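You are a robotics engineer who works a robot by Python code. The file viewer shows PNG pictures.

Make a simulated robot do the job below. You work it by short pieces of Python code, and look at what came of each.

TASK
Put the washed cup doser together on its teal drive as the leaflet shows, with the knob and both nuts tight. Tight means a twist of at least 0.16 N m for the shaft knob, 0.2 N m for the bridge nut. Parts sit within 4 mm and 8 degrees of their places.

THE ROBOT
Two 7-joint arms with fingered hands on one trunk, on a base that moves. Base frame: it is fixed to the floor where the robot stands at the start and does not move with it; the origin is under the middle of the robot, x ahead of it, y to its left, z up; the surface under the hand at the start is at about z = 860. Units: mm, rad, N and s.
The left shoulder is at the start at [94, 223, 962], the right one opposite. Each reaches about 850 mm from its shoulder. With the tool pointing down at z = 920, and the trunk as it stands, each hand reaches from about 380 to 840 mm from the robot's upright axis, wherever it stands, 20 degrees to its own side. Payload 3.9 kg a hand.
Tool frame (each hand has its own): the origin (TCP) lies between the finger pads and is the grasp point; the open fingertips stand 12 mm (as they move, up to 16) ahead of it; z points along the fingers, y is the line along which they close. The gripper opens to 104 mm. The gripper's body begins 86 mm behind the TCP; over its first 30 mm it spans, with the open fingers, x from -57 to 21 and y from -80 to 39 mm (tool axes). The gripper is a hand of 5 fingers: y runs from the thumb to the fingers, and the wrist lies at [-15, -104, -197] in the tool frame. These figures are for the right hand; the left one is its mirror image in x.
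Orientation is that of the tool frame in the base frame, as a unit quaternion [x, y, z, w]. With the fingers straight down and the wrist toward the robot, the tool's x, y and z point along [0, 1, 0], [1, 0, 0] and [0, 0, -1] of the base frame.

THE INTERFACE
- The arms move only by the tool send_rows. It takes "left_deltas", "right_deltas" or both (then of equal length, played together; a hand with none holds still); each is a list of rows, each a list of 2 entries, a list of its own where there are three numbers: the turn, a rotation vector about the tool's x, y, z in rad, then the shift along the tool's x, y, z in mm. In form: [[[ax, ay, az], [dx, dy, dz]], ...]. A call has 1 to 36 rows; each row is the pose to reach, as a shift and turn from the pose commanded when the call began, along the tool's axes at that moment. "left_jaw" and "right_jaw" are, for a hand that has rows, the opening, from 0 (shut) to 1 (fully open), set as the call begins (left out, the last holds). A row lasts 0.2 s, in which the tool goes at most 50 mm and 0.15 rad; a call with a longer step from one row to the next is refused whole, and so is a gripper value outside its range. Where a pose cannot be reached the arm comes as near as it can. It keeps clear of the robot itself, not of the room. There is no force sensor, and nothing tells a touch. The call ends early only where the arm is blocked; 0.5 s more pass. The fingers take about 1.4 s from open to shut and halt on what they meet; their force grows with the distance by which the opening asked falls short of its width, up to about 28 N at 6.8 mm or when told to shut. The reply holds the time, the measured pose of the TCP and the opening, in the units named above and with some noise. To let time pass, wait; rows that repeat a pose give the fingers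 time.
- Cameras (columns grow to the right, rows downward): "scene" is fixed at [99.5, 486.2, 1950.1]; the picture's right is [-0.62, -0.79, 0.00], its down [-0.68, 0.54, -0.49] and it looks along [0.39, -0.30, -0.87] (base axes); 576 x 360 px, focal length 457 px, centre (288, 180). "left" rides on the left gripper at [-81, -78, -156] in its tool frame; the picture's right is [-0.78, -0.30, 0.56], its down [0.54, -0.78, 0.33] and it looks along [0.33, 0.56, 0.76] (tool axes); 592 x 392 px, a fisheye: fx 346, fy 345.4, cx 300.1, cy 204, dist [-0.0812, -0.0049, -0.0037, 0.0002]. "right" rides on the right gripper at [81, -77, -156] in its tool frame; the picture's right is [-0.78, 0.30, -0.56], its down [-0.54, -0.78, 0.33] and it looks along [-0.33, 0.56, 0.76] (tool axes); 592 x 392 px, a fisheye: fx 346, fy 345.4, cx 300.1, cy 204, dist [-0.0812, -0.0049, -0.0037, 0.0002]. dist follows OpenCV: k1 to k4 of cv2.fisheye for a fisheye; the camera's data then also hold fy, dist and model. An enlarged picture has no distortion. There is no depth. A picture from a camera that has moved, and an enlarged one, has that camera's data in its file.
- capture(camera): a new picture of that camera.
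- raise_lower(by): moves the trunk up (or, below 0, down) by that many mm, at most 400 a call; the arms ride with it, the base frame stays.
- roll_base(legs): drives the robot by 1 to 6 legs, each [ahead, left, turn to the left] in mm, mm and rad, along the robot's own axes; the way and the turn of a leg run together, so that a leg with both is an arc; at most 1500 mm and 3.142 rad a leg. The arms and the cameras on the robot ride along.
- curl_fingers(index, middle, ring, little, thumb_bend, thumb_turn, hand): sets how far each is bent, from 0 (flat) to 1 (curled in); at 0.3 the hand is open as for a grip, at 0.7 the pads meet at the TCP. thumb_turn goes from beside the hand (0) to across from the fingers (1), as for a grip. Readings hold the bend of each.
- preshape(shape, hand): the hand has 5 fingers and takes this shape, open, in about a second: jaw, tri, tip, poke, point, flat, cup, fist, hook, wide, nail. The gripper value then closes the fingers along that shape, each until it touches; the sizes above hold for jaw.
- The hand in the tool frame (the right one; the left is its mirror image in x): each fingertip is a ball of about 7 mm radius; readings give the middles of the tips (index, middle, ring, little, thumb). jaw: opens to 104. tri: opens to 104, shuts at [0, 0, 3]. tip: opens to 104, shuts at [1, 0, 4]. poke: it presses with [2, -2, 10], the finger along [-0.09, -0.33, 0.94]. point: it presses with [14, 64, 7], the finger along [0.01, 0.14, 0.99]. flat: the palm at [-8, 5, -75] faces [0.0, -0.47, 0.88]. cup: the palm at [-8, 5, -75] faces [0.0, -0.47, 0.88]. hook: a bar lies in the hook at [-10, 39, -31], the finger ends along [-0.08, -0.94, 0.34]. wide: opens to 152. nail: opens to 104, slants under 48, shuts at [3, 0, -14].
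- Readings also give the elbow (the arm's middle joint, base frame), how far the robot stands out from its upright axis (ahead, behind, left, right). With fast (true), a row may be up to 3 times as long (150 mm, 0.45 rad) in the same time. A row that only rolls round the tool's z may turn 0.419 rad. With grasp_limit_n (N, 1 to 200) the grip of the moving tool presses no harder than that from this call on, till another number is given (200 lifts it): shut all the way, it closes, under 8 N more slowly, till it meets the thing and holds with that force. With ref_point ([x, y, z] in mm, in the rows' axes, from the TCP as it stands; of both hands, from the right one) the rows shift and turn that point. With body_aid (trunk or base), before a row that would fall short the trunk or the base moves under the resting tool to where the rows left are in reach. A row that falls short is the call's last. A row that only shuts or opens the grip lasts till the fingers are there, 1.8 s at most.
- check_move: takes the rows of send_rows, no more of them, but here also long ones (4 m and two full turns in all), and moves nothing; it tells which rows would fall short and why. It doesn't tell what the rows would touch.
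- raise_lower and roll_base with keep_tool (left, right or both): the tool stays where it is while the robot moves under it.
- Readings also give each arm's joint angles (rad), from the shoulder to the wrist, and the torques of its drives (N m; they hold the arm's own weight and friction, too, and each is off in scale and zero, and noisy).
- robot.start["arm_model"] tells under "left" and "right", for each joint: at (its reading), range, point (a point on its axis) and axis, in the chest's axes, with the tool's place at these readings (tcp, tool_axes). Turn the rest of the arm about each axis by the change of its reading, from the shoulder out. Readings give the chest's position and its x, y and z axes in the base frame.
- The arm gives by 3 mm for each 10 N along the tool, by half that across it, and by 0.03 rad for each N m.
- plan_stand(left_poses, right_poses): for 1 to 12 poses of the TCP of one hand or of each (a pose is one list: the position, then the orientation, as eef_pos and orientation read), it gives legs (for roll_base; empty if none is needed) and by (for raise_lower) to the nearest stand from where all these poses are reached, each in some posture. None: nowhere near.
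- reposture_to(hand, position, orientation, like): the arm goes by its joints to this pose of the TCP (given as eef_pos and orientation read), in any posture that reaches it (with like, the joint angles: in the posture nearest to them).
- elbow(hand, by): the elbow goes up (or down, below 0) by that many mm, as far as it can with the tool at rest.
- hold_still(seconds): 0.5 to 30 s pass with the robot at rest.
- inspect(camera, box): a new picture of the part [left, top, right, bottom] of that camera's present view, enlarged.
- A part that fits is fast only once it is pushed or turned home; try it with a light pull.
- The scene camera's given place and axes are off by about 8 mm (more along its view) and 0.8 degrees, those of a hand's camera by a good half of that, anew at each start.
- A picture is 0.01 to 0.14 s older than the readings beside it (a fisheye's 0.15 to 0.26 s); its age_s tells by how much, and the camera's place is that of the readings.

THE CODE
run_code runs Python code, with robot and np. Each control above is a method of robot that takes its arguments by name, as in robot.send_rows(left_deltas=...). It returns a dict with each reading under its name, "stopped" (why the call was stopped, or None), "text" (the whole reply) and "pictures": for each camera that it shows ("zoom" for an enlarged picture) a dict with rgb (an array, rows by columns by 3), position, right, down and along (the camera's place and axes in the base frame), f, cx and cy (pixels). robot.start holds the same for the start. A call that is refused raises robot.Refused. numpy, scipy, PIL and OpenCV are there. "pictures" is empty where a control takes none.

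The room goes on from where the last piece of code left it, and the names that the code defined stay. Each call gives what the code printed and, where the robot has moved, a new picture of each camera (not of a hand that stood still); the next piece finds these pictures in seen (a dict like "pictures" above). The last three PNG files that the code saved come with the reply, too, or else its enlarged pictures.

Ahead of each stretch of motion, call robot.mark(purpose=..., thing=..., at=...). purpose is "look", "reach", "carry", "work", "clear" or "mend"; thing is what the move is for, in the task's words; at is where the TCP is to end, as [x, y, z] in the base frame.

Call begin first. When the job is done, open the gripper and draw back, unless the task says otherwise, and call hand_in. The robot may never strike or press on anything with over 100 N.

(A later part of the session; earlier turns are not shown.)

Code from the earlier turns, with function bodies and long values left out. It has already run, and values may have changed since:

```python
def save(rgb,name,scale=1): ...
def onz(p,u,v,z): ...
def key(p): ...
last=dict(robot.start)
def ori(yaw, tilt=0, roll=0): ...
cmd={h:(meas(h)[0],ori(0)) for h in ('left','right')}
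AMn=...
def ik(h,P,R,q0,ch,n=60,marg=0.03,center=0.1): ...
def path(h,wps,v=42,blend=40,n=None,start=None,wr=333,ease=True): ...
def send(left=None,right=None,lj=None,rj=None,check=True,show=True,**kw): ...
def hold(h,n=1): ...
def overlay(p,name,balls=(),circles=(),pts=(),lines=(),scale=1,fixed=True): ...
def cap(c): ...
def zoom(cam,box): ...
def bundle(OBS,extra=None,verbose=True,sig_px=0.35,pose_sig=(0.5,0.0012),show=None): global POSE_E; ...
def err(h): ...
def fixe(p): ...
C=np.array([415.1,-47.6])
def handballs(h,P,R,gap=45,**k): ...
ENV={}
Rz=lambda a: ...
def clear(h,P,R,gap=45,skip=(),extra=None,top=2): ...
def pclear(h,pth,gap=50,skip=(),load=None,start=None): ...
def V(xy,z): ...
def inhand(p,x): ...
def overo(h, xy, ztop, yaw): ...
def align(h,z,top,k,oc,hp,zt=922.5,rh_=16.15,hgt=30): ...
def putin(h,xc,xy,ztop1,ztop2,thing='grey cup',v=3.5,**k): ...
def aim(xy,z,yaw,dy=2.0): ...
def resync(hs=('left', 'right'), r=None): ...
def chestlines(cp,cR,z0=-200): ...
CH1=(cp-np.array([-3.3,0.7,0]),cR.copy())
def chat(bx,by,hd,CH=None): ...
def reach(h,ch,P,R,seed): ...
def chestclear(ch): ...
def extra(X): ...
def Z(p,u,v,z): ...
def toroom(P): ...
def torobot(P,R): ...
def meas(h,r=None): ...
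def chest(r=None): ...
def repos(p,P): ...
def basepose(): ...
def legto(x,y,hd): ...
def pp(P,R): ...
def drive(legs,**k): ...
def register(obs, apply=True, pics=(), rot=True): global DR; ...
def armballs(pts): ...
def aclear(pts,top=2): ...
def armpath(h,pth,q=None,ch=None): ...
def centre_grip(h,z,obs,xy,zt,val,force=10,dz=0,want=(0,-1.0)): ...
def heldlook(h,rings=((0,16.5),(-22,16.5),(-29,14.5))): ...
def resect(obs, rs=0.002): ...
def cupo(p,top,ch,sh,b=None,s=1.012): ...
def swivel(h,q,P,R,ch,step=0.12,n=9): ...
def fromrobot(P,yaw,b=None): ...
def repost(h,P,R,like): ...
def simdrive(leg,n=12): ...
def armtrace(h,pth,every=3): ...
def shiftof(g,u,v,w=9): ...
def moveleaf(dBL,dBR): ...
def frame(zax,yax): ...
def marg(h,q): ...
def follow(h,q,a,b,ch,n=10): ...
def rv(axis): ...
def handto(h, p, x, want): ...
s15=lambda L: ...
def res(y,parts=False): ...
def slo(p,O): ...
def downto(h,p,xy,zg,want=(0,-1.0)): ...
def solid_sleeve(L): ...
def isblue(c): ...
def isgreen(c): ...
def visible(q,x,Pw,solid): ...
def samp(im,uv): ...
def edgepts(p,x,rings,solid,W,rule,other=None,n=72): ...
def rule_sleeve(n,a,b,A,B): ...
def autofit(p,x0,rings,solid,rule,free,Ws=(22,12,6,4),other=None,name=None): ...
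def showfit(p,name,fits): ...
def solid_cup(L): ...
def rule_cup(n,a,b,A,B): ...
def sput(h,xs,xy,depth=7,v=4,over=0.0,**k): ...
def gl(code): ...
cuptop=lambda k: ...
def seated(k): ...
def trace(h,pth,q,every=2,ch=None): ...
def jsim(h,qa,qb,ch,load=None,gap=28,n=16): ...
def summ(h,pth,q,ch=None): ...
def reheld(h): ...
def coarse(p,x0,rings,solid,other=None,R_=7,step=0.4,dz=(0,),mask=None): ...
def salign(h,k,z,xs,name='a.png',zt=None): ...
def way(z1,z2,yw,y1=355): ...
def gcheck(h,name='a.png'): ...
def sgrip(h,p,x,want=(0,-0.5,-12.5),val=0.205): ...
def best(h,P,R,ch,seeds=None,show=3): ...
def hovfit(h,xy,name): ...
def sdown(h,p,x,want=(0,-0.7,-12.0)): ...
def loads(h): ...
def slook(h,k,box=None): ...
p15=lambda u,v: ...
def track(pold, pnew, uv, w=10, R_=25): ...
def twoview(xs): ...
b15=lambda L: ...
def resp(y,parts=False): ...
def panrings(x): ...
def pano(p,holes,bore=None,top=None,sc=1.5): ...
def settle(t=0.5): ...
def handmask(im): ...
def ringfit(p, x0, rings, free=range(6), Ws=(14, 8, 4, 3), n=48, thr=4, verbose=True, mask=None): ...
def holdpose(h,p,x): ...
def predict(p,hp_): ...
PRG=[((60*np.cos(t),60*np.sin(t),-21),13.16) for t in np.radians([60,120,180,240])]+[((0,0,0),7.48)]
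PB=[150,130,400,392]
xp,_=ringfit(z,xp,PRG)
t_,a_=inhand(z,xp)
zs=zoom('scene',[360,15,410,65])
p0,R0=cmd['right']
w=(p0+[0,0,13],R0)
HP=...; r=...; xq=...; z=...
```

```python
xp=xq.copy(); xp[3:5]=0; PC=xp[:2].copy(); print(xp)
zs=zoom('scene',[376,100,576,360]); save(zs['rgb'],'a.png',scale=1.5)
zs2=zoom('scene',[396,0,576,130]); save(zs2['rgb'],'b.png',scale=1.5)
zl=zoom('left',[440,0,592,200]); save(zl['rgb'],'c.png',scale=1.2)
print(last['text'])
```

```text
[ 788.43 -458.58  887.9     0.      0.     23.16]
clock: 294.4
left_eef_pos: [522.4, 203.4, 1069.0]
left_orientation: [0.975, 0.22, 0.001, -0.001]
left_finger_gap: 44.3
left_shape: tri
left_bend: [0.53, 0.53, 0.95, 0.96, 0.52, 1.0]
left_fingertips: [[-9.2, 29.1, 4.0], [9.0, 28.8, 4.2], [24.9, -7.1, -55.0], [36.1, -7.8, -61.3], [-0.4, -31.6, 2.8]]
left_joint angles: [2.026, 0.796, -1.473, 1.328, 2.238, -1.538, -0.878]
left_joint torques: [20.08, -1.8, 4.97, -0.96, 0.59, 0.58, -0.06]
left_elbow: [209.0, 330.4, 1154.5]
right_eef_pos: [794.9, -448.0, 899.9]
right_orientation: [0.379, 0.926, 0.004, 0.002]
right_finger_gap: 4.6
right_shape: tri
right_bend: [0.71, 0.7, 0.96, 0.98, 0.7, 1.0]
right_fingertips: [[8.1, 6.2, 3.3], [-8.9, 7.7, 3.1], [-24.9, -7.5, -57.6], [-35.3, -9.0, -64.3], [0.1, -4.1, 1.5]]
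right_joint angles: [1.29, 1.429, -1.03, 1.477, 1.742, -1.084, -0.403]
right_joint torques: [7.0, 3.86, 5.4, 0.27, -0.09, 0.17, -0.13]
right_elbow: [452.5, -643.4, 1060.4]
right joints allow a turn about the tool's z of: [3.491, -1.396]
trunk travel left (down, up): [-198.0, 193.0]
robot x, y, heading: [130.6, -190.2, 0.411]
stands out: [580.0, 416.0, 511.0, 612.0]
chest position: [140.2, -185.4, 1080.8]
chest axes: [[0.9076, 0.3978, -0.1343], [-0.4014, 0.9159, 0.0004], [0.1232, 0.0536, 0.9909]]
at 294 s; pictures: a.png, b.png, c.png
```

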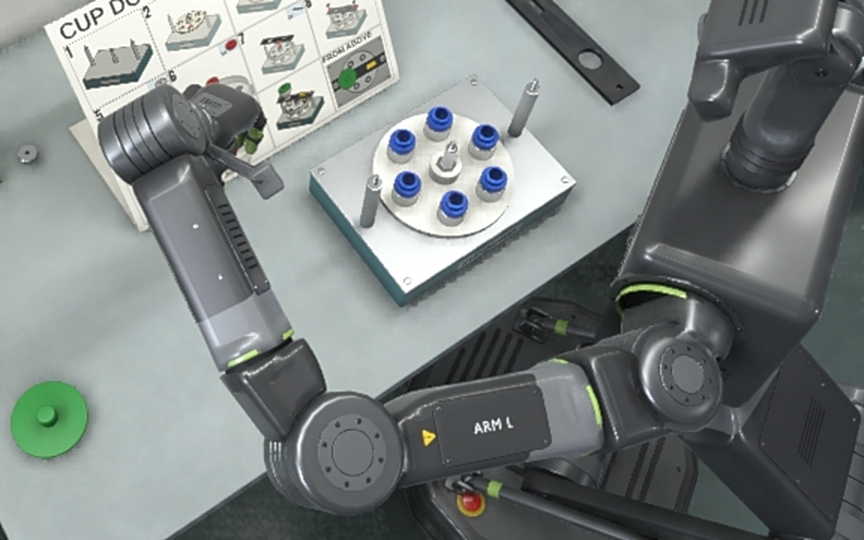

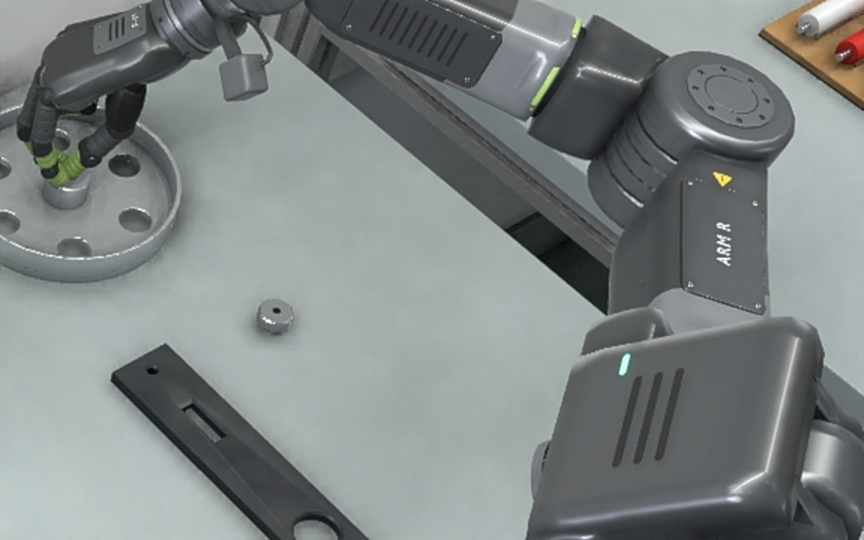

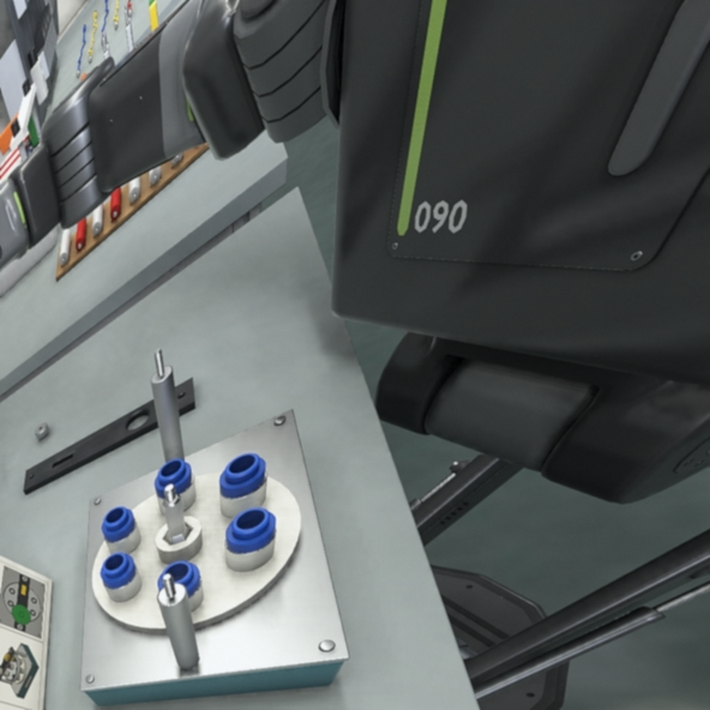

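```python
import itertools,time
RW=89.3
def rimpose(c,ztop_hub,phi,inside,dz=-8.5):
    u=np.array([np.cos(np.radians(phi)),np.sin(np.radians(phi))]); return V(np.array(c[:2])+RW*u,ztop_hub+dz),ori(phi if inside else phi-180)
def chestgap(ch,c,r_):
    L=(c-ch[0])@ch[1]; d=np.abs(L-[-20,0,-40])-[130,155,145]; a=np.linalg.norm(np.maximum(d,0),axis=1)+np.minimum(d.max(1),0)
    d=np.abs(L-[20,0,260])-[110,100,120]; b_=np.linalg.norm(np.maximum(d,0),axis=1)+np.minimum(d.max(1),0)
    return round(float((np.minimum(a,b_)-r_).min()))
SEEDS=[[1.8,0.8,-1.4,1.6,1.6,-1.2,0],[1.8,0.8,-1.4,1.6,-1.5,1.2,0]]
def armok(h,P,R,ch,seed):
    q,e,pts=ik(h,P,R,seed,ch,n=35); c,r_=handballs(h,P,R,25); cw,rw=armballs(pts)
    return q,e,min(aclear(pts,1)[0][0],clear(h,P,R,25,skip=('table','shaft')+tuple(n for n in ENV if n[0] in 'sc' and n[-1].isdigit()),top=1)[0][0]),min(chestgap(ch,c,r_),chestgap(ch,cw[3:9],rw[3:9]))
t0=time.time()
for ins in (0,1):
    for phi in (70,80,90,100,110):
        print('pick',phi,'L',clear('left',*rimpose(PC,889.5,phi,0),30,skip=('table',),top=1),'R inside' if ins else 'R outside',clear('right',*rimpose(PC,889.5,phi+180,ins),30,skip=('table',),top=1))
for phi in (20,30,40,50,60,110,120,130,140,150,160):
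    sk=('shaft',); print('place',phi,'L',clear('left',*rimpose(C,983,phi,0),30,skip=sk,top=1),'R out',clear('right',*rimpose(C,983,phi+180,0),30,skip=sk,top=1),'R in',clear('right',*rimpose(C,983,phi+180,1),30,skip=sk,top=1))
for st in ((122,-189,23),(130,-280,0),(100,-280,0),(140,-300,10),(120,-330,-10)):
    ch=chat(*st); print(st,chestclear(ch)[1])
    for nme,c,zz,phis in (('pick',PC,889.5,(85,100)),('place',C,983,(40,55,115,145))):
        for phi in phis:
            o=[armok('left',*rimpose(c,zz,phi,0),ch,SEEDS[0]),armok('right',*rimpose(c,zz,phi+180,0),ch,SEEDS[0]),armok('right',*rimpose(c,zz,phi+180,1),ch,SEEDS[1])]
            print('  ',nme,phi,[(round(a[1]),round(a[2]),a[3],a[0][3].round(1),a[0][6].round(1)) for a in o])
print(time.time()-t0)
```

```text
pick 70 L [(1.8, 'wall')] R outside [(74.9, 'wall')]
pick 80 L [(34.5, 'wall')] R outside [(61.9, 'wall')]
pick 90 L [(62.2, 'wall')] R outside [(33.9, 'wall')]
pick 100 L [(75.1, 'wall')] R outside [(1.2, 'wall')]
pick 110 L [(85.8, 'leaf')] R outside [(-29.6, 'wall')]
pick 70 L [(1.8, 'wall')] R inside [(9.0, 'wall')]
pick 80 L [(34.5, 'wall')] R inside [(6.3, 'wall')]
pick 90 L [(62.2, 'wall')] R inside [(6.3, 'wall')]
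pick 100 L [(75.1, 'wall')] R inside [(8.9, 'wall')]
pick 110 L [(85.8, 'leaf')] R inside [(14.2, 'wall')]
place 20 L [(0.7, 's0')] R out [(0.7, 's3')] R in [(1.7, 's3')]
place 30 L [(0.7, 's0')] R out [(0.7, 's3')] R in [(1.7, 's3')]
place 40 L [(0.7, 's0')] R out [(0.7, 's3')] R in [(3.6, 's3')]
place 50 L [(4.9, 's0')] R out [(4.9, 's3')] R in [(11.5, 's3')]
place 60 L [(5.1, 's1')] R out [(5.1, 's4')] R in [(11.7, 's4')]
place 110 L [(4.9, 's1')] R out [(4.9, 's4')] R in [(-4.0, 'studR')]
place 120 L [(5.1, 's2')] R out [(5.1, 's5')] R in [(11.7, 's5')]
place 130 L [(0.7, 's2')] R out [(0.7, 's5')] R in [(3.7, 's5')]
place 140 L [(0.7, 's2')] R out [(0.7, 's5')] R in [(1.7, 's5')]
place 150 L [(0.7, 's2')] R out [(0.7, 's5')] R in [(1.7, 's5')]
place 160 L [(0.7, 's2')] R out [(0.7, 's5')] R in [(3.6, 's5')]
(122, -189, 23) 51
   pick 85 [(238, -37, 252, np.float64(0.5), np.float64(-0.9)), (0, 49, 413, np.float64(0.8), np.float64(-1.5)), (0, 6, 352, np.float64(1.3), np.float64(-1.0))]
   pick 100 [(228, -41, 253, np.float64(0.5), np.float64(-0.6)), (14, 1, 415, np.float64(0.4), np.float64(-1.9)), (0, 9, 353, np.float64(1.3), np.float64(-1.2))]
   place 40 [(0, 41, 243, np.float64(1.4), np.float64(-1.6)), (23, 30, -41, np.float64(2.5), np.float64(2.0)), (0, 42, 66, np.float64(1.9), np.float64(1.4))]
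   place 55 [(0, 41, 235, np.float64(1.6), np.float64(-1.3)), (38, 15, -27, np.float64(2.5), np.float64(1.6)), (0, 35, 68, np.float64(1.9), np.float64(1.1))]
   place 115 [(0, 15, 82, np.float64(2.3), np.float64(-0.2)), (0, 41, 88, np.float64(2.2), np.float64(-0.2)), (0, 6, 96, np.float64(2.0), np.float64(0.0))]
   place 145 [(28, 41, 1, np.float64(2.5), np.float64(0.6)), (0, 41, 188, np.float64(1.9), np.float64(-0.8)), (0, 42, 94, np.float64(2.0), np.float64(-0.5))]
(130, -280, 0) 19
   pick 85 [(46, 14, 299, np.float64(0.4), np.float64(-1.2)), (0, 49, 354, np.float64(0.5), np.float64(-1.5)), (0, 6, 310, np.float64(0.8), np.float64(-1.0))]
   pick 100 [(0, 18, 296, np.float64(0.5), np.float64(-0.9)), (37, 1, 346, np.float64(0.1), np.float64(-1.8)), (0, 9, 309, np.float64(0.8), np.float64(-1.2))]
   place 40 [(0, 41, 224, np.float64(1.8), np.float64(-1.6)), (0, 30, -41, np.float64(2.1), np.float64(1.7)), (92, 42, 45, np.float64(1.3), np.float64(0.9))]
   place 55 [(0, 41, 218, np.float64(1.9), np.float64(-1.4)), (0, 15, -38, np.float64(2.2), np.float64(1.4)), (87, 35, 48, np.float64(1.3), np.float64(0.9))]
   place 115 [(0, 15, 169, np.float64(2.4), np.float64(-0.6)), (0, 41, 111, np.float64(1.7), np.float64(-0.4)), (25, 6, 79, np.float64(1.5), np.float64(-0.3))]
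   place 145 [(50, 41, 87, np.float64(2.5), np.float64(-0.3)), (0, 41, 196, np.float64(1.2), np.float64(-1.1)), (16, 42, 84, np.float64(1.5), np.float64(-0.8))]
(100, -280, 0) -11
   pick 85 [(75, 6, 301, np.float64(0.4), np.float64(-1.2)), (19, 51, 348, np.float64(0.1), np.float64(-1.7)), (0, 6, 321, np.float64(0.4), np.float64(-1.2))]
   pick 100 [(27, 3, 298, np.float64(0.4), np.float64(-1.0)), (65, 1, 345, np.float64(0.1), np.float64(-1.8)), (0, 9, 321, np.float64(0.5), np.float64(-1.4))]
   place 40 [(0, 41, 250, np.float64(1.7), np.float64(-1.6)), (0, 30, -17, np.float64(2.1), np.float64(1.6)), (72, 42, 71, np.float64(1.2), np.float64(0.9))]
   place 55 [(0, 41, 243, np.float64(1.8), np.float64(-1.4)), (0, 15, -14, np.float64(2.1), np.float64(1.3)), (31, 35, 78, np.float64(1.3), np.float64(0.8))]
   place 115 [(0, 15, 180, np.float64(2.3), np.float64(-0.6)), (0, 41, 138, np.float64(1.6), np.float64(-0.5)), (22, 6, 98, np.float64(1.4), np.float64(-0.3))]
   place 145 [(37, 41, 87, np.float64(2.5), np.float64(-0.1)), (0, 41, 216, np.float64(1.0), np.float64(-1.2)), (12, 42, 106, np.float64(1.4), np.float64(-0.9))]
(140, -300, 10) 54
   pick 85 [(74, 5, 289, np.float64(0.4), np.float64(-1.2)), (0, 49, 361, np.float64(1.0), np.float64(-1.2)), (0, 6, 306, np.float64(1.2), np.float64(-0.8))]
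   pick 100 [(38, 8, 284, np.float64(0.4), np.float64(-1.0)), (0, -1, 369, np.float64(0.5), np.float64(-1.6)), (0, 9, 307, np.float64(1.2), np.float64(-1.0))]
   place 40 [(0, 41, 240, np.float64(1.7), np.float64(-1.7)), (0, 30, -33, np.float64(2.1), np.float64(1.9)), (13, 42, 61, np.float64(1.3), np.float64(1.1))]
   place 55 [(0, 41, 233, np.float64(1.8), np.float64(-1.5)), (0, 15, -28, np.float64(2.2), np.float64(1.5)), (6, 35, 67, np.float64(1.3), np.float64(1.1))]
   place 115 [(0, 15, 177, np.float64(2.3), np.float64(-0.7)), (0, 41, 106, np.float64(1.8), np.float64(-0.2)), (1, 6, 94, np.float64(1.4), np.float64(-0.2))]
   place 145 [(29, 41, 88, np.float64(2.5), np.float64(-0.2)), (0, 41, 203, np.float64(1.4), np.float64(-0.9)), (0, 42, 85, np.float64(1.5), np.float64(-0.7))]
(120, -330, -10) 14
   pick 85 [(0, -10, 326, np.float64(0.4), np.float64(-1.3)), (32, 51, 329, np.float64(0.4), np.float64(-1.4)), (24, 6, 285, np.float64(0.4), np.float64(-1.2))]
   pick 100 [(0, 3, 312, np.float64(1.0), np.float64(-0.7)), (77, 1, 327, np.float64(0.4), np.float64(-1.6)), (20, 9, 287, np.float64(0.4), np.float64(-1.4))]
   place 40 [(0, 41, 258, np.float64(1.8), np.float64(-1.7)), (26, 30, -44, np.float64(1.8), np.float64(1.6)), (275, 42, 80, np.float64(1.0), np.float64(1.2))]
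   place 55 [(0, 41, 257, np.float64(1.9), np.float64(-1.5)), (0, 15, -14, np.float64(1.9), np.float64(1.2)), (275, 35, 77, np.float64(1.0), np.float64(1.0))]
   place 115 [(0, 15, 219, np.float64(2.3), np.float64(-0.8)), (0, 41, 107, np.float64(1.3), np.float64(-0.6)), (107, 6, 67, np.float64(1.5), np.float64(-0.4))]
   place 145 [(15, 41, 150, np.float64(2.5), np.float64(-0.3)), (61, 41, 164, np.float64(1.0), np.float64(-1.4)), (220, 42, 80, np.float64(1.3), np.float64(-0.6))]
4.548335790634155
at 294 s; pictures: none, as the robot has not moved
```

```python
z=zoom('right',[140,130,290,280]); save(z['rgb'],'a.png',scale=1.5)
for zz,ro,ri in ((0,91,87.5),):
    overlay(z,'b.png',circles=[(V(xp,xp[2]+zz),ro,(255,0,0)),(V(xp,xp[2]+zz),ri,(255,0,0)),(V(xp,xp[2]-21),ri,(0,255,255)),(V(xp,xp[2]-29),ro,(0,255,0))],scale=1.5)
```

```text
at 294 s; pictures: a.png, b.png
```

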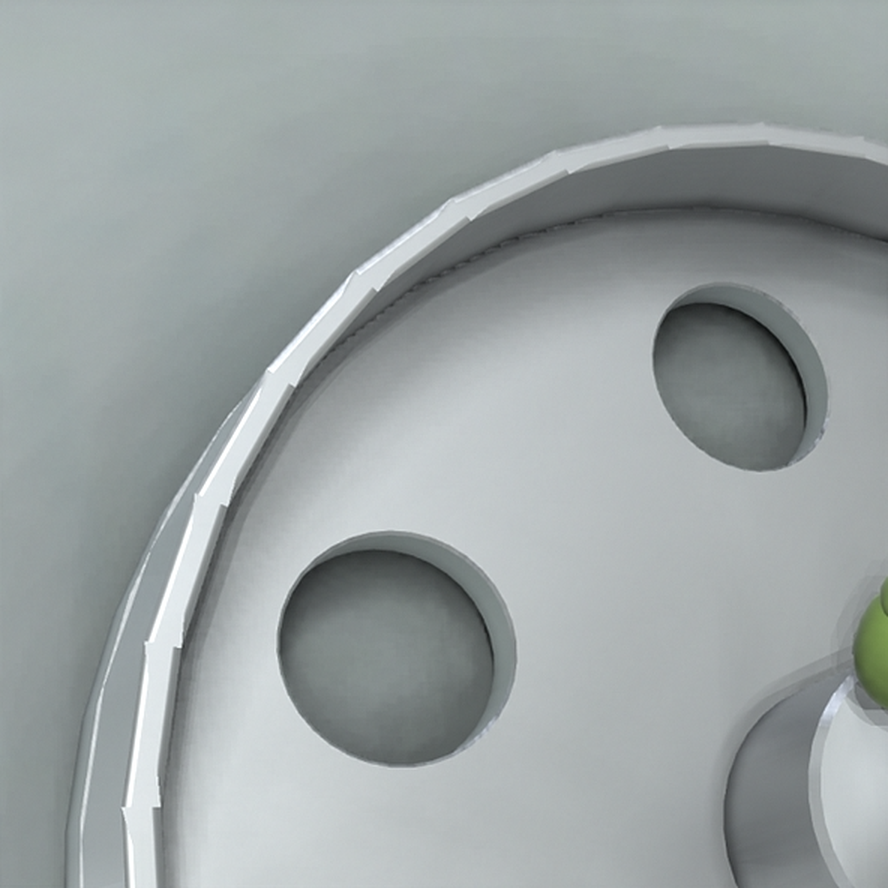

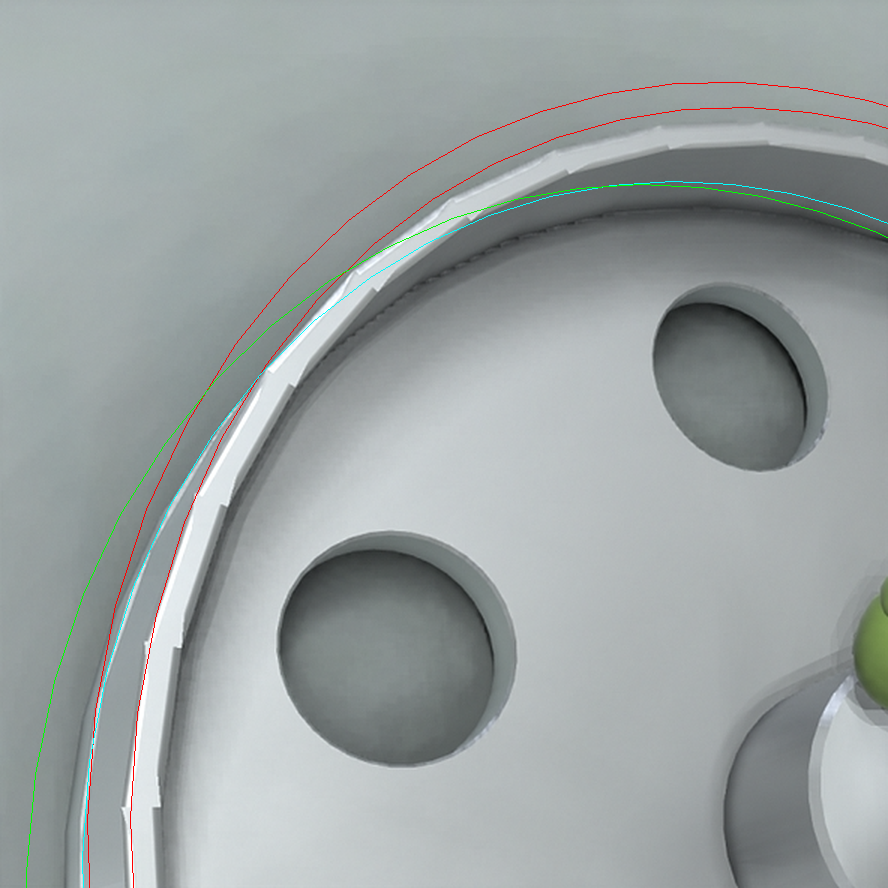

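```python
import inspect as _i
print(list(ENV)); print(PRG); print(SEEDS)
ps=cap('scene'); pl=cap('left'); pr=cap('right')
save(ps['rgb'],'s.png',2); save(pl['rgb'],'l.png',2); save(pr['rgb'],'r.png',2)
```

```text
['table', 'wall', 'drive', 'postL', 'studL', 'postR', 'studR', 'shaft', 'hub', 'disc', 'leaf', 'funnel', 'funnelneck', 'red', 'c2', 'c3', 'c4', 'c5', 'lid', 'lidknob', 'c1', 'rack', 'wiper', 'strutR', 'strutL', 'foot', 'c0', 'nutL', 'nutR', 's3', 'sc3', 's4', 'sc4', 's5', 'sc5', 's2', 'sc2', 's1', 'sc1', 's0', 'sc0', 'bridge']
[((np.float64(30.000000000000007), np.float64(51.96152422706631), -21), 13.16), ((np.float64(-29.999999999999986), np.float64(51.96152422706632), -21), 13.16), ((np.float64(-60.0), np.float64(7.34788079488412e-15), -21), 13.16), ((np.float64(-30.00000000000003), np.float64(-51.961524227066306), -21), 13.16), ((0, 0, 0), 7.48)]
[[1.8, 0.8, -1.4, 1.6, 1.6, -1.2, 0], [1.8, 0.8, -1.4, 1.6, -1.5, 1.2, 0]]
at 294 s; pictures: s.png, l.png, r.png
```

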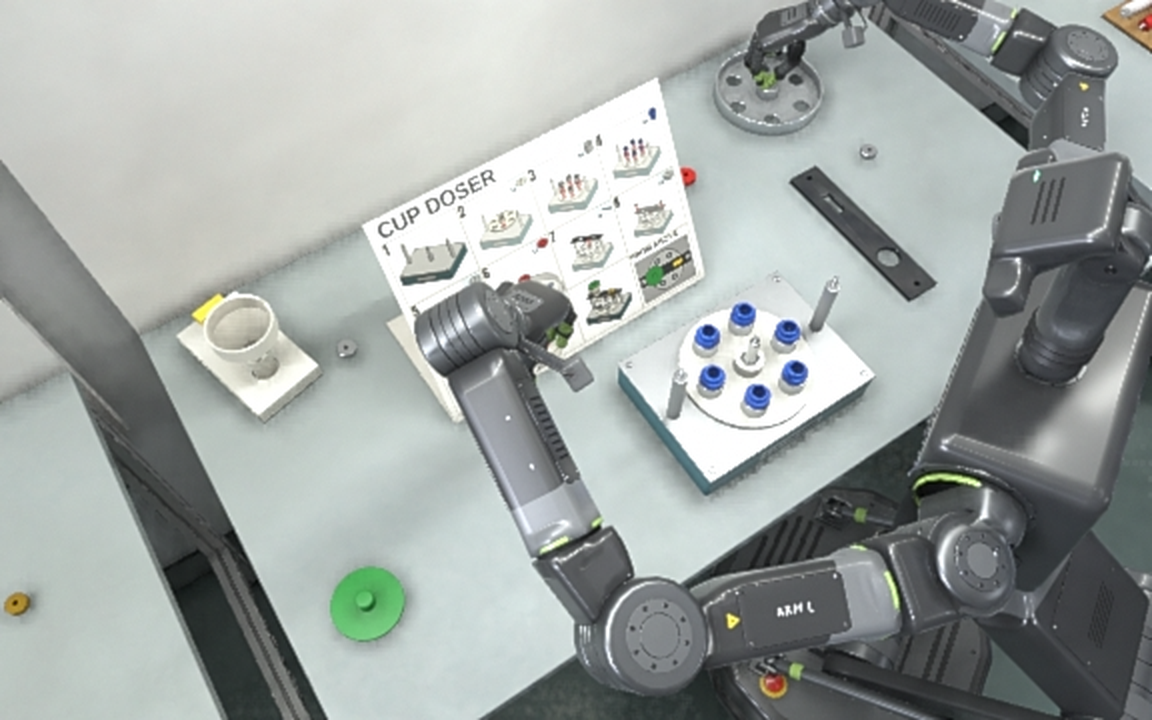

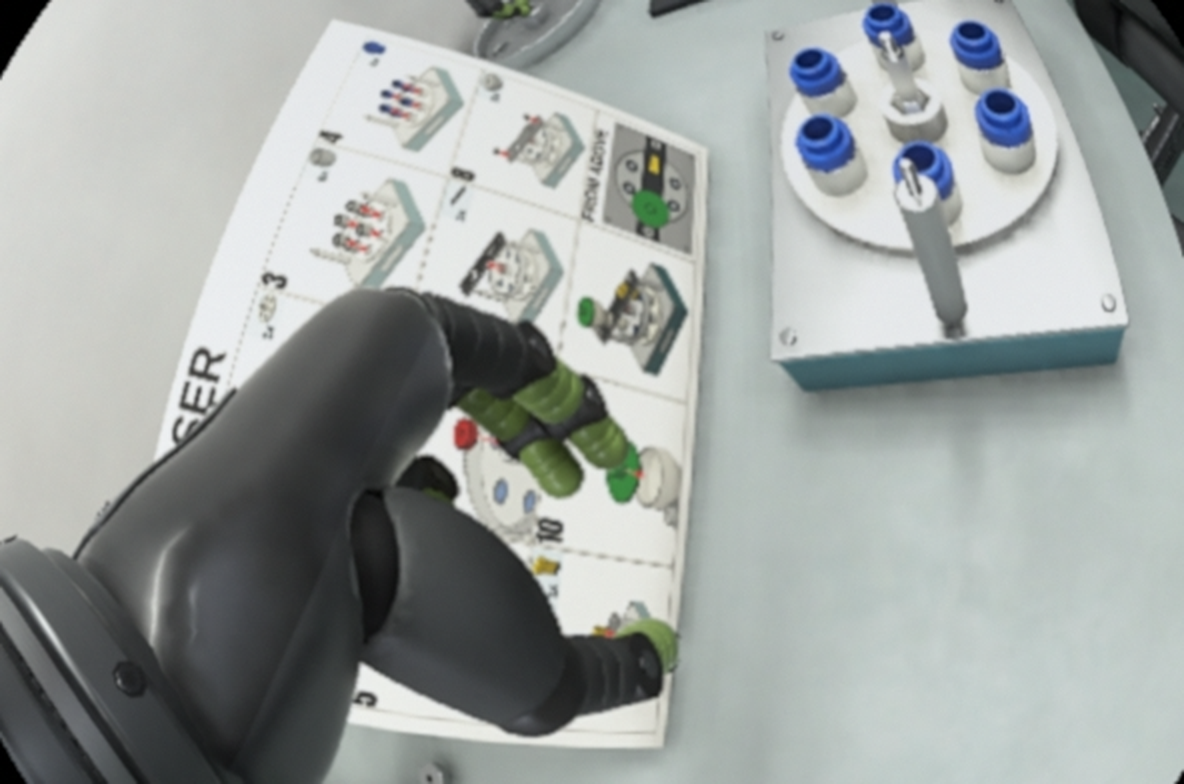

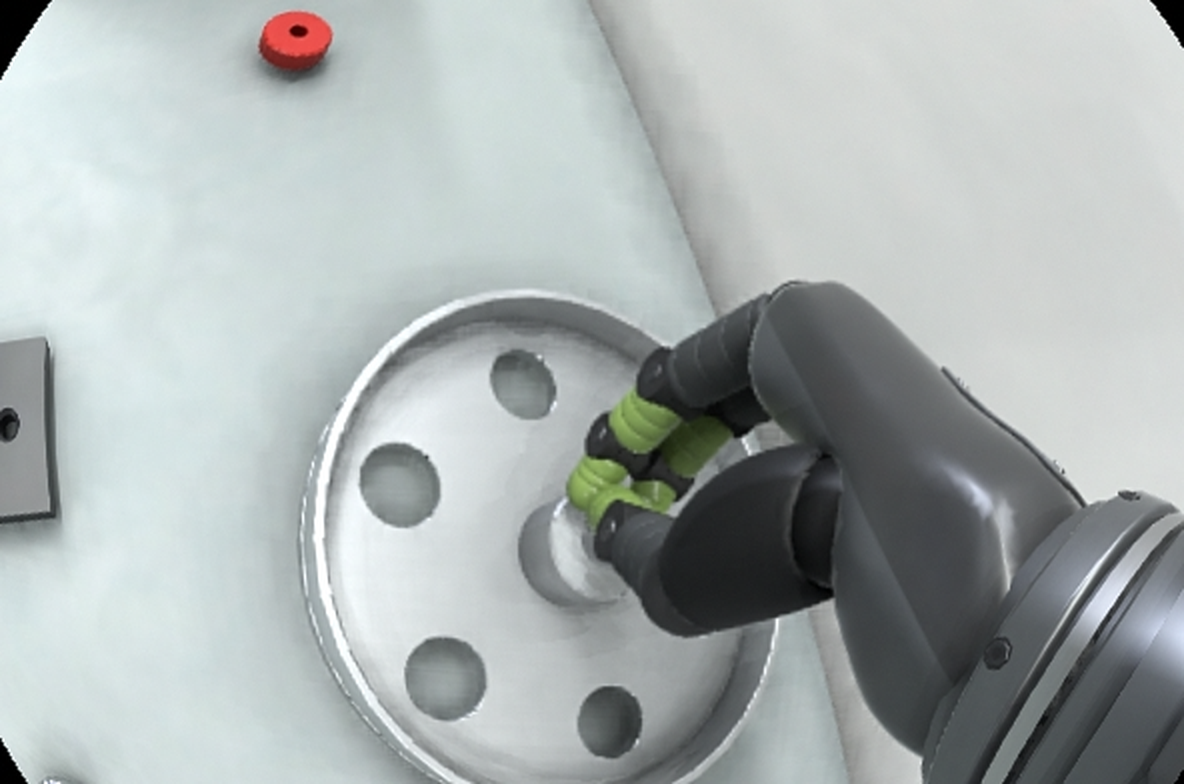

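```python
print(xp, RW, key(z) in POSE_E, z['position'], pr['position'])
```

```text
[ 788.43 -458.58  887.9     0.      0.     23.16] 89.3 False [ 670.93 -452.89 1055.05] [ 670.93 -452.89 1055.05]
at 294 s; pictures: none, as the robot has not moved
```

```python
q_=fixe(z)
E={'topout':[(123,808),(146,643),(196,495),(268,372),(355,273),(450,200),(555,152),(660,127),(765,124)],
'topin':[(160,806),(180,648),(229,505),(297,387),(380,290),(470,218),(570,172),(668,147),(765,143)],
'floor':[(163,850),(190,640),(300,375),(430,280),(580,216),(700,207)],
'bot':[(66,850),(88,690)]}
for n,L in E.items():
    for zz in (861,867,870,880,885,888,891):
        P=np.array([onz(q_,u/1.5,v/1.5,zz) for u,v in L]); r_=np.linalg.norm(P[:,:2]-xp[:2],axis=1)
        print(n,zz,r_.round(1))
z2=zoom('right',[140,130,400,390]); 
overlay(z2,'a.png',circles=[(V(xp[:2],885),86.5,(255,0,0)),(V(xp[:2],885),83.5,(0,255,0)),(V(xp[:2],867),83.5,(0,0,255)),(V(xp[:2],861),86.5,(255,128,0))],scale=1.5)
```

```text
topout 861 [ 82.9  83.8  85.4  87.3  89.9  92.8  95.7  98.9 101.9]
topout 867 [84.  84.7 85.7 87.1 88.9 91.1 93.2 95.6 97.9]
topout 870 [84.6 85.1 85.9 87.  88.5 90.3 92.1 94.1 96. ]
topout 880 [86.6 86.6 86.7 86.9 87.3 87.9 88.4 89.1 89.8]
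topout 885 [87.6 87.3 87.2 86.9 86.8 86.9 86.8 86.9 86.8]
topout 888 [88.1 87.8 87.5 87.  86.6 86.4 85.9 85.6 85.2]
topout 891 [88.8 88.3 87.8 87.1 86.4 85.9 85.1 84.4 83.6]
topin 861 [79.4 80.5 81.9 83.9 86.5 89.7 92.6 95.8 98.7]
topin 867 [80.6 81.4 82.3 83.7 85.6 88.1 90.2 92.6 94.8]
topin 870 [81.3 81.8 82.6 83.6 85.3 87.3 89.  91.1 92.9]
topin 880 [83.4 83.5 83.5 83.7 84.2 85.  85.5 86.3 86.9]
topin 885 [84.5 84.3 84.  83.8 83.8 84.1 84.  84.1 84.1]
topin 888 [85.1 84.9 84.4 83.9 83.6 83.6 83.1 82.9 82.5]
topin 891 [85.8 85.4 84.8 84.1 83.5 83.1 82.3 81.7 81. ]
floor 861 [78.9 79.7 84.6 84.6 86.3 86.8]
floor 867 [80.2 80.6 84.3 83.5 84.1 83.7]
floor 870 [80.8 81.1 84.2 83.  83.  82.3]
floor 880 [83.1 82.8 84.2 81.6 80.  77.8]
floor 885 [84.2 83.6 84.2 81.1 78.7 75.8]
floor 888 [84.9 84.2 84.3 80.9 77.9 74.7]
floor 891 [85.6 84.7 84.4 80.7 77.3 73.6]
bot 861 [87.9 88. ]
bot 867 [89.  88.8]
bot 870 [89.5 89.2]
bot 880 [91.2 90.7]
bot 885 [92.1 91.4]
bot 888 [92.7 91.9]
bot 891 [93.2 92.3]
at 294 s; pictures: a.png
```

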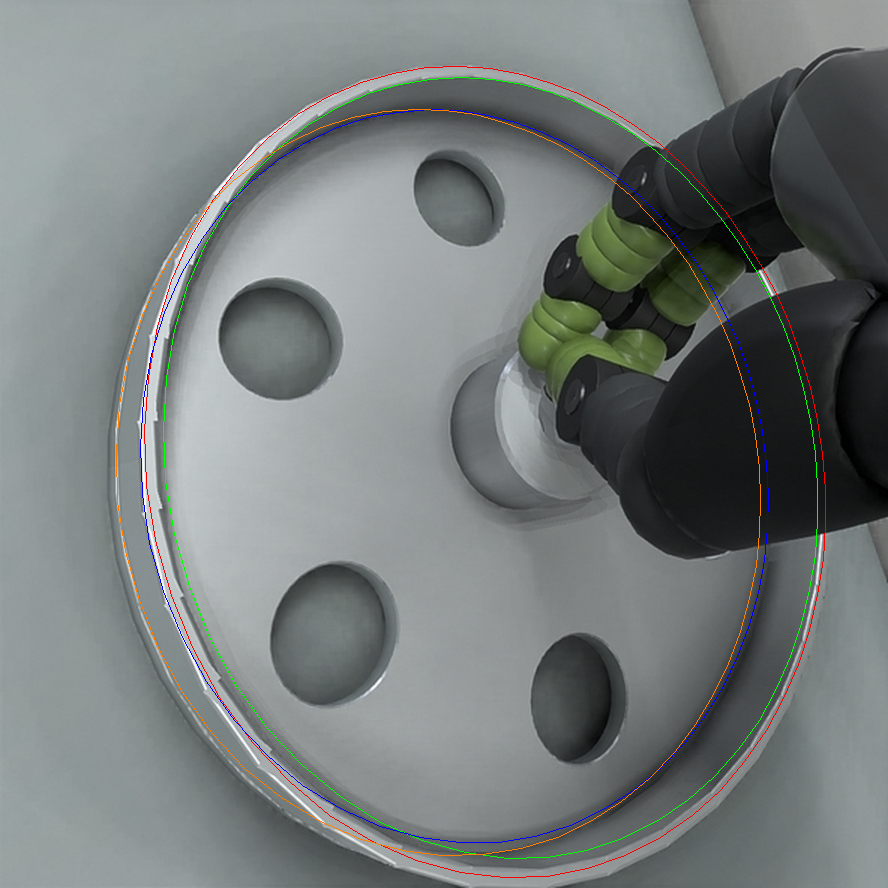

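```python
RW=85.5
print(CH1, chest(), basepose())
for S in [(130,-280,0),(140,-290,0),(130,-270,-5),(130,-290,5)]:
    ch=chat(*S); print('stand',S)
    for nm,c,zt in (('now',PC,887.9),('pick',(712,-470),887.9),('over',C,1040),('place',C,982)):
        o=[]
        for h,phi in (('left',113),('right',293)):
            P,R=rimpose(c,zt,phi,False,-6.5)
            rs=[armok(h,P,R,ch,sd if h=='left' else sd) for sd in ([1.8,0.8,-1.4,1.6,1.6,-1.2,0],)]
            q,e,a,g=rs[0]; o.append(f"{h} q{q.round(1).tolist()} e{e:.0f} clr{a} chest{g}")
        print('  ',nm,*o)
simdrive(legto(130,-280,0)); print(legto(130,-280,0))
```

```text
(array([  14.4,    0.2, 1081.1]), array([[ 0.99,  0.  ,  0.14],
       [ 0.  ,  1.  ,  0.  ],
       [-0.14, -0.  ,  0.99]])) (array([ 131.67, -184.55, 1080.8 ]), array([[ 0.91, -0.39,  0.12],
       [ 0.39,  0.92,  0.05],
       [-0.13,  0.  ,  0.99]])) [ 122.02 -189.26   22.98]
stand (130, -280, 0)
   now left q[1.6, 0.0, -1.3, 0.9, 1.6, -1.1, -0.4] e0 clr11 chest289 right q[1.7, 0.2, -1.3, 0.1, 1.9, -1.9, -2.0] e70 clr-36.5 chest341
   pick left q[1.6, 0.2, -1.4, 1.3, 1.5, -1.0, -0.0] e0 clr10 chest262 right q[1.7, 0.3, -1.3, 0.1, 1.8, -1.9, -2.0] e0 clr37 chest348
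   over left q[1.9, 1.8, -1.1, 2.3, 2.3, -1.5, -0.5] e0 clr42.4 chest164 right q[1.8, 0.1, -1.2, 1.6, 1.9, -1.3, -0.3] e0 clr43.0 chest88
   place left q[1.8, 1.9, -1.2, 2.4, 2.2, -1.3, -0.6] e0 clr15.7 chest169 right q[1.7, 0.1, -1.3, 1.7, 1.8, -1.2, -0.3] e0 clr37.9 chest103
stand (140, -290, 0)
   now left q[1.6, 0.1, -1.3, 1.0, 1.6, -1.1, -0.3] e0 clr9 chest288 right q[1.7, 0.2, -1.3, 0.1, 1.9, -1.9, -2.0] e59 clr-36.5 chest341
   pick left q[1.6, 0.2, -1.4, 1.4, 1.5, -1.0, 0.0] e0 clr9 chest258 right q[1.6, 0.4, -1.3, 0.5, 2.0, -1.8, -1.8] e0 clr36 chest350
   over left q[1.9, 1.8, -1.1, 2.3, 2.4, -1.5, -0.5] e0 clr42.4 chest165 right q[1.9, 0.0, -1.2, 1.7, 1.9, -1.3, -0.3] e0 clr43.0 chest79
   place left q[1.8, 1.9, -1.2, 2.4, 2.3, -1.4, -0.7] e0 clr15.7 chest170 right q[1.8, 0.0, -1.3, 1.7, 1.8, -1.2, -0.3] e0 clr37.9 chest94
stand (130, -270, -5)
   now left q[1.6, 0.2, -1.3, 1.0, 1.5, -1.1, -0.3] e0 clr8 chest291 right q[1.7, 0.1, -1.3, 0.1, 1.9, -1.9, -2.0] e89 clr-36.5 chest334
   pick left q[1.6, 0.3, -1.4, 1.4, 1.4, -1.0, 0.0] e0 clr10 chest261 right q[1.7, 0.2, -1.3, 0.1, 1.9, -1.9, -2.0] e20 clr38.6 chest339
   over left q[1.9, 1.9, -1.0, 2.3, 2.4, -1.5, -0.5] e0 clr42.4 chest157 right q[1.9, -0.0, -1.2, 1.6, 2.0, -1.3, -0.4] e0 clr43.0 chest85
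   place left q[1.8, 2.0, -1.2, 2.4, 2.3, -1.4, -0.6] e0 clr15.7 chest161 right q[1.7, 0.0, -1.3, 1.7, 1.9, -1.2, -0.4] e0 clr37.9 chest100
stand (130, -290, 5)
   now left q[1.6, -0.1, -1.3, 0.7, 1.6, -1.1, -0.5] e0 clr19 chest283 right q[1.7, 0.3, -1.3, 0.1, 1.9, -1.9, -2.0] e52 clr-36.5 chest350
   pick left q[1.6, 0.1, -1.4, 1.2, 1.5, -1.0, -0.1] e0 clr5 chest262 right q[1.6, 0.6, -1.3, 0.6, 2.0, -1.8, -1.8] e0 clr36 chest359
   over left q[1.8, 1.7, -1.1, 2.2, 2.3, -1.5, -0.5] e0 clr42.4 chest173 right q[1.8, 0.1, -1.2, 1.7, 1.9, -1.3, -0.2] e0 clr43.0 chest92
   place left q[1.7, 1.8, -1.2, 2.3, 2.2, -1.3, -0.7] e0 clr15.7 chest178 right q[1.7, 0.1, -1.3, 1.8, 1.8, -1.2, -0.3] e0 clr37.9 chest106
end [ 130. -280.    0.] [((22, np.float64(1.0)), ('lefthand', 'leaf')), ((23, np.float64(0.0)), ('chest', 'table')), ((28, np.float64(0.0)), ('righthand', 'table')), ((40, np.float64(0.91)), ('lefthand', 'strutR')), ((56, np.float64(0.0)), ('righthand', 'wall')), ((80, np.float64(1.0)), ('leftarm', 'studL'))]
[-10.327272277489737, -91.12261614166619, -0.4010417317288507]
at 294 s; pictures: none, as the robot has not moved
```

```python
print(AMn['left']['rng'].round(2).tolist(), AMn['right']['rng'].round(2).tolist())
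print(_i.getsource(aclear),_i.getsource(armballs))
for n in ('leaf','strutR','foot','wall','red','nutR','bridge'): print(n,ENV[n])
sd=[1.8,0.8,-1.4,1.6,1.6,-1.2,0]
for S in [(130,-280,0),(135,-330,0),(135,-330,8)]:
    ch=chat(*S); print('stand',S)
    for c in [(712,-470),(705,-500)]:
      for ph in (90,100,113):
        o=[]
        for h,phi in (('left',ph),('right',ph+180)):
            P,R=rimpose(c,887.9,phi,False,-6.5); q,e,pts=ik(h,P,R,sd,ch,n=40)
            o.append(f"{h} q{q.round(1).tolist()} e{e:.0f} el{pts[3].round()} {aclear(pts,1)} {clear(h,P,R,25,skip=('table',),top=1)}")
        print('  ',c,ph,*o)
```

```text
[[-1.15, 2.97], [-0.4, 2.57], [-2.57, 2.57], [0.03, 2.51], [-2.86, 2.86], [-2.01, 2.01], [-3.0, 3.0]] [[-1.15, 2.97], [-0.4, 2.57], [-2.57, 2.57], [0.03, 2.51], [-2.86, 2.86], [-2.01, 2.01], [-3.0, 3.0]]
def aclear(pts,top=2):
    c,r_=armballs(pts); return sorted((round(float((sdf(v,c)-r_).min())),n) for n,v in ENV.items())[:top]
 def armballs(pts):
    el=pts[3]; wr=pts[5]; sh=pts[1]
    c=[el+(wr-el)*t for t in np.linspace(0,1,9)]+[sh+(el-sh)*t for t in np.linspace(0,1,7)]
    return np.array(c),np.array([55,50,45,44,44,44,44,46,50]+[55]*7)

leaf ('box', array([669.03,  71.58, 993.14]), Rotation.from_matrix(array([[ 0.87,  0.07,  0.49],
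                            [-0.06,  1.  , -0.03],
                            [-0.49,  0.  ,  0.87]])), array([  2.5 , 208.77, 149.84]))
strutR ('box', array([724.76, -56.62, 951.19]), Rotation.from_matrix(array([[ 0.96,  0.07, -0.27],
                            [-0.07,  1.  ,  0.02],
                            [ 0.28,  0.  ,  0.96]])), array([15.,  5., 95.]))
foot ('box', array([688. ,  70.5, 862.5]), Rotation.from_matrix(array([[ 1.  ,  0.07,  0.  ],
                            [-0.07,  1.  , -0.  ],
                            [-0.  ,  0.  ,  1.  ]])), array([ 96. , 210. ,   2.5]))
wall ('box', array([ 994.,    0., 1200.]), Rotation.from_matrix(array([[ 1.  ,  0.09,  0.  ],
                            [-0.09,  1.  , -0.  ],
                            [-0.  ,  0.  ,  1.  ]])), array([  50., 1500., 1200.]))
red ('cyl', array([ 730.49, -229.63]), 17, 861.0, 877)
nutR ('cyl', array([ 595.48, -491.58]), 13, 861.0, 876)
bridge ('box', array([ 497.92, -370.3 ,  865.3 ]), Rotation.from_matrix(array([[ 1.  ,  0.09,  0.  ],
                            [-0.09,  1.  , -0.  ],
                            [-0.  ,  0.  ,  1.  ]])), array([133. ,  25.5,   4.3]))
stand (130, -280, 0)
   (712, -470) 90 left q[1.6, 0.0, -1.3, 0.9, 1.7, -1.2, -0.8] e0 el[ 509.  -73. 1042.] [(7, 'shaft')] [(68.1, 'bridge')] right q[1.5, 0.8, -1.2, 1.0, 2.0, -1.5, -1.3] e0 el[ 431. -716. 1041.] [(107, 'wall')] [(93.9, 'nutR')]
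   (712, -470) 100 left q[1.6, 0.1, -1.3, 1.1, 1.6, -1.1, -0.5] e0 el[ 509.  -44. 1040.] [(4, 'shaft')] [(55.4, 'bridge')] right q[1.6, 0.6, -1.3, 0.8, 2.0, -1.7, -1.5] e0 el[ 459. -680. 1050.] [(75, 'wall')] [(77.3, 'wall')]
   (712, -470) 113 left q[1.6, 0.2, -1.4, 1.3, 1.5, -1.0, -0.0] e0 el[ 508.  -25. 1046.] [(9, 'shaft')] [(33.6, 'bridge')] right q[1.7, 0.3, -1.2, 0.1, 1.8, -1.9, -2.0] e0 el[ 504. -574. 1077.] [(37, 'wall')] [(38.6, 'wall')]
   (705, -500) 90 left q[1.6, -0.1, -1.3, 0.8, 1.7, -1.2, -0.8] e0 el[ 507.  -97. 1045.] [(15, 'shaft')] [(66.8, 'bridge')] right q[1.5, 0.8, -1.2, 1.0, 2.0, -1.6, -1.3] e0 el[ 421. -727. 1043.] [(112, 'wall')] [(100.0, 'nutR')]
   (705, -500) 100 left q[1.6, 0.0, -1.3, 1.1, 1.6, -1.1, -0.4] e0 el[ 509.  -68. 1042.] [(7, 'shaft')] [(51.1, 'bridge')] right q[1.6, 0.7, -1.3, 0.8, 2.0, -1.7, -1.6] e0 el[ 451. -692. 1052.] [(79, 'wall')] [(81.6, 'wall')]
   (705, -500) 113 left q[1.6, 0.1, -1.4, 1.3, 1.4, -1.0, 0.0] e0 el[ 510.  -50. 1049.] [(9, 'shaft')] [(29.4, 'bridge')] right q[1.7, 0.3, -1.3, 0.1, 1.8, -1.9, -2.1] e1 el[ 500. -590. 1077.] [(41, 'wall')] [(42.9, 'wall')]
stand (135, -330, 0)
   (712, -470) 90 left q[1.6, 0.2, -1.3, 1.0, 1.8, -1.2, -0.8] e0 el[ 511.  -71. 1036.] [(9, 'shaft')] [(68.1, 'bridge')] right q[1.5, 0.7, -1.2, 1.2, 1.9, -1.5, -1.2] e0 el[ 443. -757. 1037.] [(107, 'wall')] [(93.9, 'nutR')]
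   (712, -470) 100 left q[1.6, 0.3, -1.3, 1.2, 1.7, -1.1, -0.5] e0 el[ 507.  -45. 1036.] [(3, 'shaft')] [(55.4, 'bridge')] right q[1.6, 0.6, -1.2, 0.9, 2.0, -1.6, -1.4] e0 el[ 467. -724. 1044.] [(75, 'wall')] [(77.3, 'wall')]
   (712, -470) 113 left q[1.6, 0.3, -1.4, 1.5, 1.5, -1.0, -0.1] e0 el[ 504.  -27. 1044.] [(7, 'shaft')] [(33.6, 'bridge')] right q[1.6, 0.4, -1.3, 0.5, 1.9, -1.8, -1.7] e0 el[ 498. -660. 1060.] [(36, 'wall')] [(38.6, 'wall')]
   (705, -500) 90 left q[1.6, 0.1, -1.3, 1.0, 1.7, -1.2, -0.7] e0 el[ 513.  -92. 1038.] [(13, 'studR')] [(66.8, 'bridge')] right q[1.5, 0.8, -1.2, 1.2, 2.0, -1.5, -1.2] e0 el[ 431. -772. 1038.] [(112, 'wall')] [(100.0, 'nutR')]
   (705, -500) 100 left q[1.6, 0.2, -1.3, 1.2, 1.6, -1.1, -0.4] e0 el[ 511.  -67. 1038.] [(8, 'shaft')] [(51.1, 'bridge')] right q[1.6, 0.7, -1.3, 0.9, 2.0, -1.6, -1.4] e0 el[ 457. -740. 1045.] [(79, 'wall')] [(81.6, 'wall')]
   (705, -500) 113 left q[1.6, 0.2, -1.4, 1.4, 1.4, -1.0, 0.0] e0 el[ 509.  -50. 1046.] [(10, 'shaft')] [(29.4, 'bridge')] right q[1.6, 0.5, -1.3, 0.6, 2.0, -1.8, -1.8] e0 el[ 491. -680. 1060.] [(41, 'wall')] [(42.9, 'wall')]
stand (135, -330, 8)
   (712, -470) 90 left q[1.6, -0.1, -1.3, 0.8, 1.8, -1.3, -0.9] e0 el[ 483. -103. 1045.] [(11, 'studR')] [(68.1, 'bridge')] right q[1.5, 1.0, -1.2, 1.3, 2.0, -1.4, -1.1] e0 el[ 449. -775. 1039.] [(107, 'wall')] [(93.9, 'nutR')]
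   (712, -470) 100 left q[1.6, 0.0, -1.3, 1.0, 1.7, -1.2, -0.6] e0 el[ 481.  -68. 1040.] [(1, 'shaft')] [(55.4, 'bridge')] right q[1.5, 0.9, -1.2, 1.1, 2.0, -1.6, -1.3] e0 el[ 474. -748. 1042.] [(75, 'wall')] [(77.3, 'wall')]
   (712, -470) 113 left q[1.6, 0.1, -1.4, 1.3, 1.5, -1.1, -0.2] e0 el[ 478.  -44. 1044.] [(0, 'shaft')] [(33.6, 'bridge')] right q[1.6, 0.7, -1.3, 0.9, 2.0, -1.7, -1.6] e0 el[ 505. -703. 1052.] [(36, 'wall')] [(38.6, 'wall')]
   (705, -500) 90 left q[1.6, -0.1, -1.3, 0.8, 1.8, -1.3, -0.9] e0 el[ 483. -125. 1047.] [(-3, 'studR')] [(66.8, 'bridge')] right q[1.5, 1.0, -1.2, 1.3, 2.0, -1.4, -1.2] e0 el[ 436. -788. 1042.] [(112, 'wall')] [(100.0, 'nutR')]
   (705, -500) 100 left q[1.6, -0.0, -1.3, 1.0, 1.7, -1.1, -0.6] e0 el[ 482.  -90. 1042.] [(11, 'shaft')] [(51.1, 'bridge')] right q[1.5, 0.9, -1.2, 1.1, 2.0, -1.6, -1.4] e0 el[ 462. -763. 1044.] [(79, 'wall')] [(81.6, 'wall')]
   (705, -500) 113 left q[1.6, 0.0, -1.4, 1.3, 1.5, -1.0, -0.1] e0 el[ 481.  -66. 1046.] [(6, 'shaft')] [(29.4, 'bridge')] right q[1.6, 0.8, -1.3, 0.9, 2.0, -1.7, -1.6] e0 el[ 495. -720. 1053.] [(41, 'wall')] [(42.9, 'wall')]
at 294 s; pictures: none, as the robot has not moved
```

```python
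print(cmd, last['left_elbow'] if 'left_elbow' in last else [k for k in last])
def pairpose(c,zt,phi,tilt=7,dz=-6.0,rw=None):
    out={}
    for h,a in (('left',phi),('right',phi+180)):
        u=np.array([np.cos(np.radians(a)),np.sin(np.radians(a))]); out[h]=(V(np.array(c[:2])+(rw or RW)*u,zt+dz),ori(a-180,tilt))
    return out
S=(135,-290,0); chS=chat(*S); b0=basepose()
def ride(P,R,b0,b1):
    dR=Rz(b1[2]-b0[2]); return V(b1,0)+dR.apply(np.array(P)-V(b0,0)),dR*R
PN=np.array([712,-470.])
# left
l1=(np.array([535,22,1085.]),ori(-57)); pl1=path('left',[l1]); ql,*o=summ('left',pl1,last['left_joint angles']); print('L pre',ql.round(1),o); pclear('left',pl1)
r1=(V(PN,960),ori(32)); pr1=path('right',[(V(PC,884),ori(45)),(V(PN,884),ori(32)),r1],blend=5); qr,*o=summ('right',pr1,last['right_joint angles']); print('R pre',qr.round(1),o)
l2=ride(*l1,b0,S); r2=ride(*r1,b0,S); print(l2[0],r2[0])
G=pairpose(PN,887.9,100)
pa={'left':path('left',[(G['left'][0]+[0,0,70],G['left'][1]),G['left']],start=l2),'right':path('right',[(G['right'][0]+[0,0,70],G['right'][1]),G['right']],start=r2)}
Q={'left':ql,'right':qr}
for h in pa: print(h); Q[h]=trace(h,pa[h],Q[h],3,chS); pclear(h,pa[h],30,start=l2 if h=='left' else r2)
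```

```text
{'left': (array([ 515.,  200., 1068.]), Rotation.from_matrix(array([[ 0.91,  0.42,  0.  ],
                            [ 0.42, -0.91,  0.  ],
                            [ 0.  ,  0.  , -1.  ]]))), 'right': (array([ 781.66, -453.8 ,  894.57]), Rotation.from_matrix(array([[-0.71,  0.71,  0.  ],
                            [ 0.71,  0.71,  0.  ],
                            [ 0.  ,  0.  , -1.  ]])))} [209.0, 330.4, 1154.5]
L pre [ 2.1  0.6 -1.5  1.6  2.1 -1.2 -0.3] [array([ 254.,  286., 1195.]), 0, (202, 'studL', 6), np.float64(1.51)]
left 7 rows, clear [(93.4, 'studL', 4), (98.5, 'postL', 4), (124.4, 'leaf', 6)]
R pre [ 1.3  1.7 -0.9  1.8  1.7 -1.1  0. ] [array([ 372., -682., 1093.]), 0, (122, 'wall', 0), np.float64(1.13)]
[ 597.68 -256.72 1085.  ] [ 568.57 -778.78  960.  ]
left
0 [ 604. -265. 1077.] [ 2.1  0.6 -1.5  1.6  2.1 -1.2 -0.3] 0 [ 450.   92. 1192.] [(85, 'studL')]
3 [ 651. -326. 1014.] [ 2.   0.4 -1.6  1.5  2.1 -1.  -0.4] 0 [ 485.   45. 1159.] [(67, 'studL')]
6 [ 696. -384.  933.] [ 1.8  0.2 -1.6  1.2  2.  -0.9 -0.5] 0 [ 510.  -11. 1107.] [(42, 'leaf')]
9 [ 697. -386.  882.] [ 1.7  0.2 -1.6  1.2  2.  -0.8 -0.5] 0 [ 511.  -13. 1080.] [(25, 'leaf')]
left 10 rows, clear [(8.2, 'table', 9), (54.3, 'bridge', 9), (68.1, 'leaf', 5), (186.4, 'drive', 1)]
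right
0 [ 573. -773.  960.] [ 1.3  1.7 -0.9  1.8  1.7 -1.1 -0. ] 0 [ 179. -842. 1092.] [(161, 'table')]
3 [ 605. -727.  958.] [ 1.3  1.5 -0.9  1.7  1.8 -1.2 -0.3] 0 [ 231. -840. 1071.] [(158, 'table')]
6 [ 641. -676.  956.] [ 1.4  1.3 -0.9  1.5  1.9 -1.4 -0.6] 0 [ 300. -821. 1049.] [(147, 'table')]
9 [ 677. -625.  954.] [ 1.4  1.  -0.9  1.3  1.9 -1.5 -0.9] 0 [ 375. -781. 1038.] [(139, 'table')]
12 [ 713. -573.  953.] [ 1.6  0.7 -1.   0.9  1.9 -1.8 -1.3] 0 [ 445. -716. 1047.] [(96, 'wall')]
15 [ 727. -554.  890.] [ 1.5  0.6 -1.   0.8  1.9 -1.8 -1.5] 0 [ 464. -685. 1028.] [(69, 'wall')]
16 [ 727. -554.  882.] [ 1.5  0.6 -1.   0.8  1.9 -1.8 -1.5] 0 [ 464. -685. 1024.] [(69, 'wall')]
right 17 rows, clear [(8.2, 'table', 16), (71.2, 'wall', 14), (103.9, 'nutR', 16)]
at 294 s; pictures: none, as the robot has not moved
```

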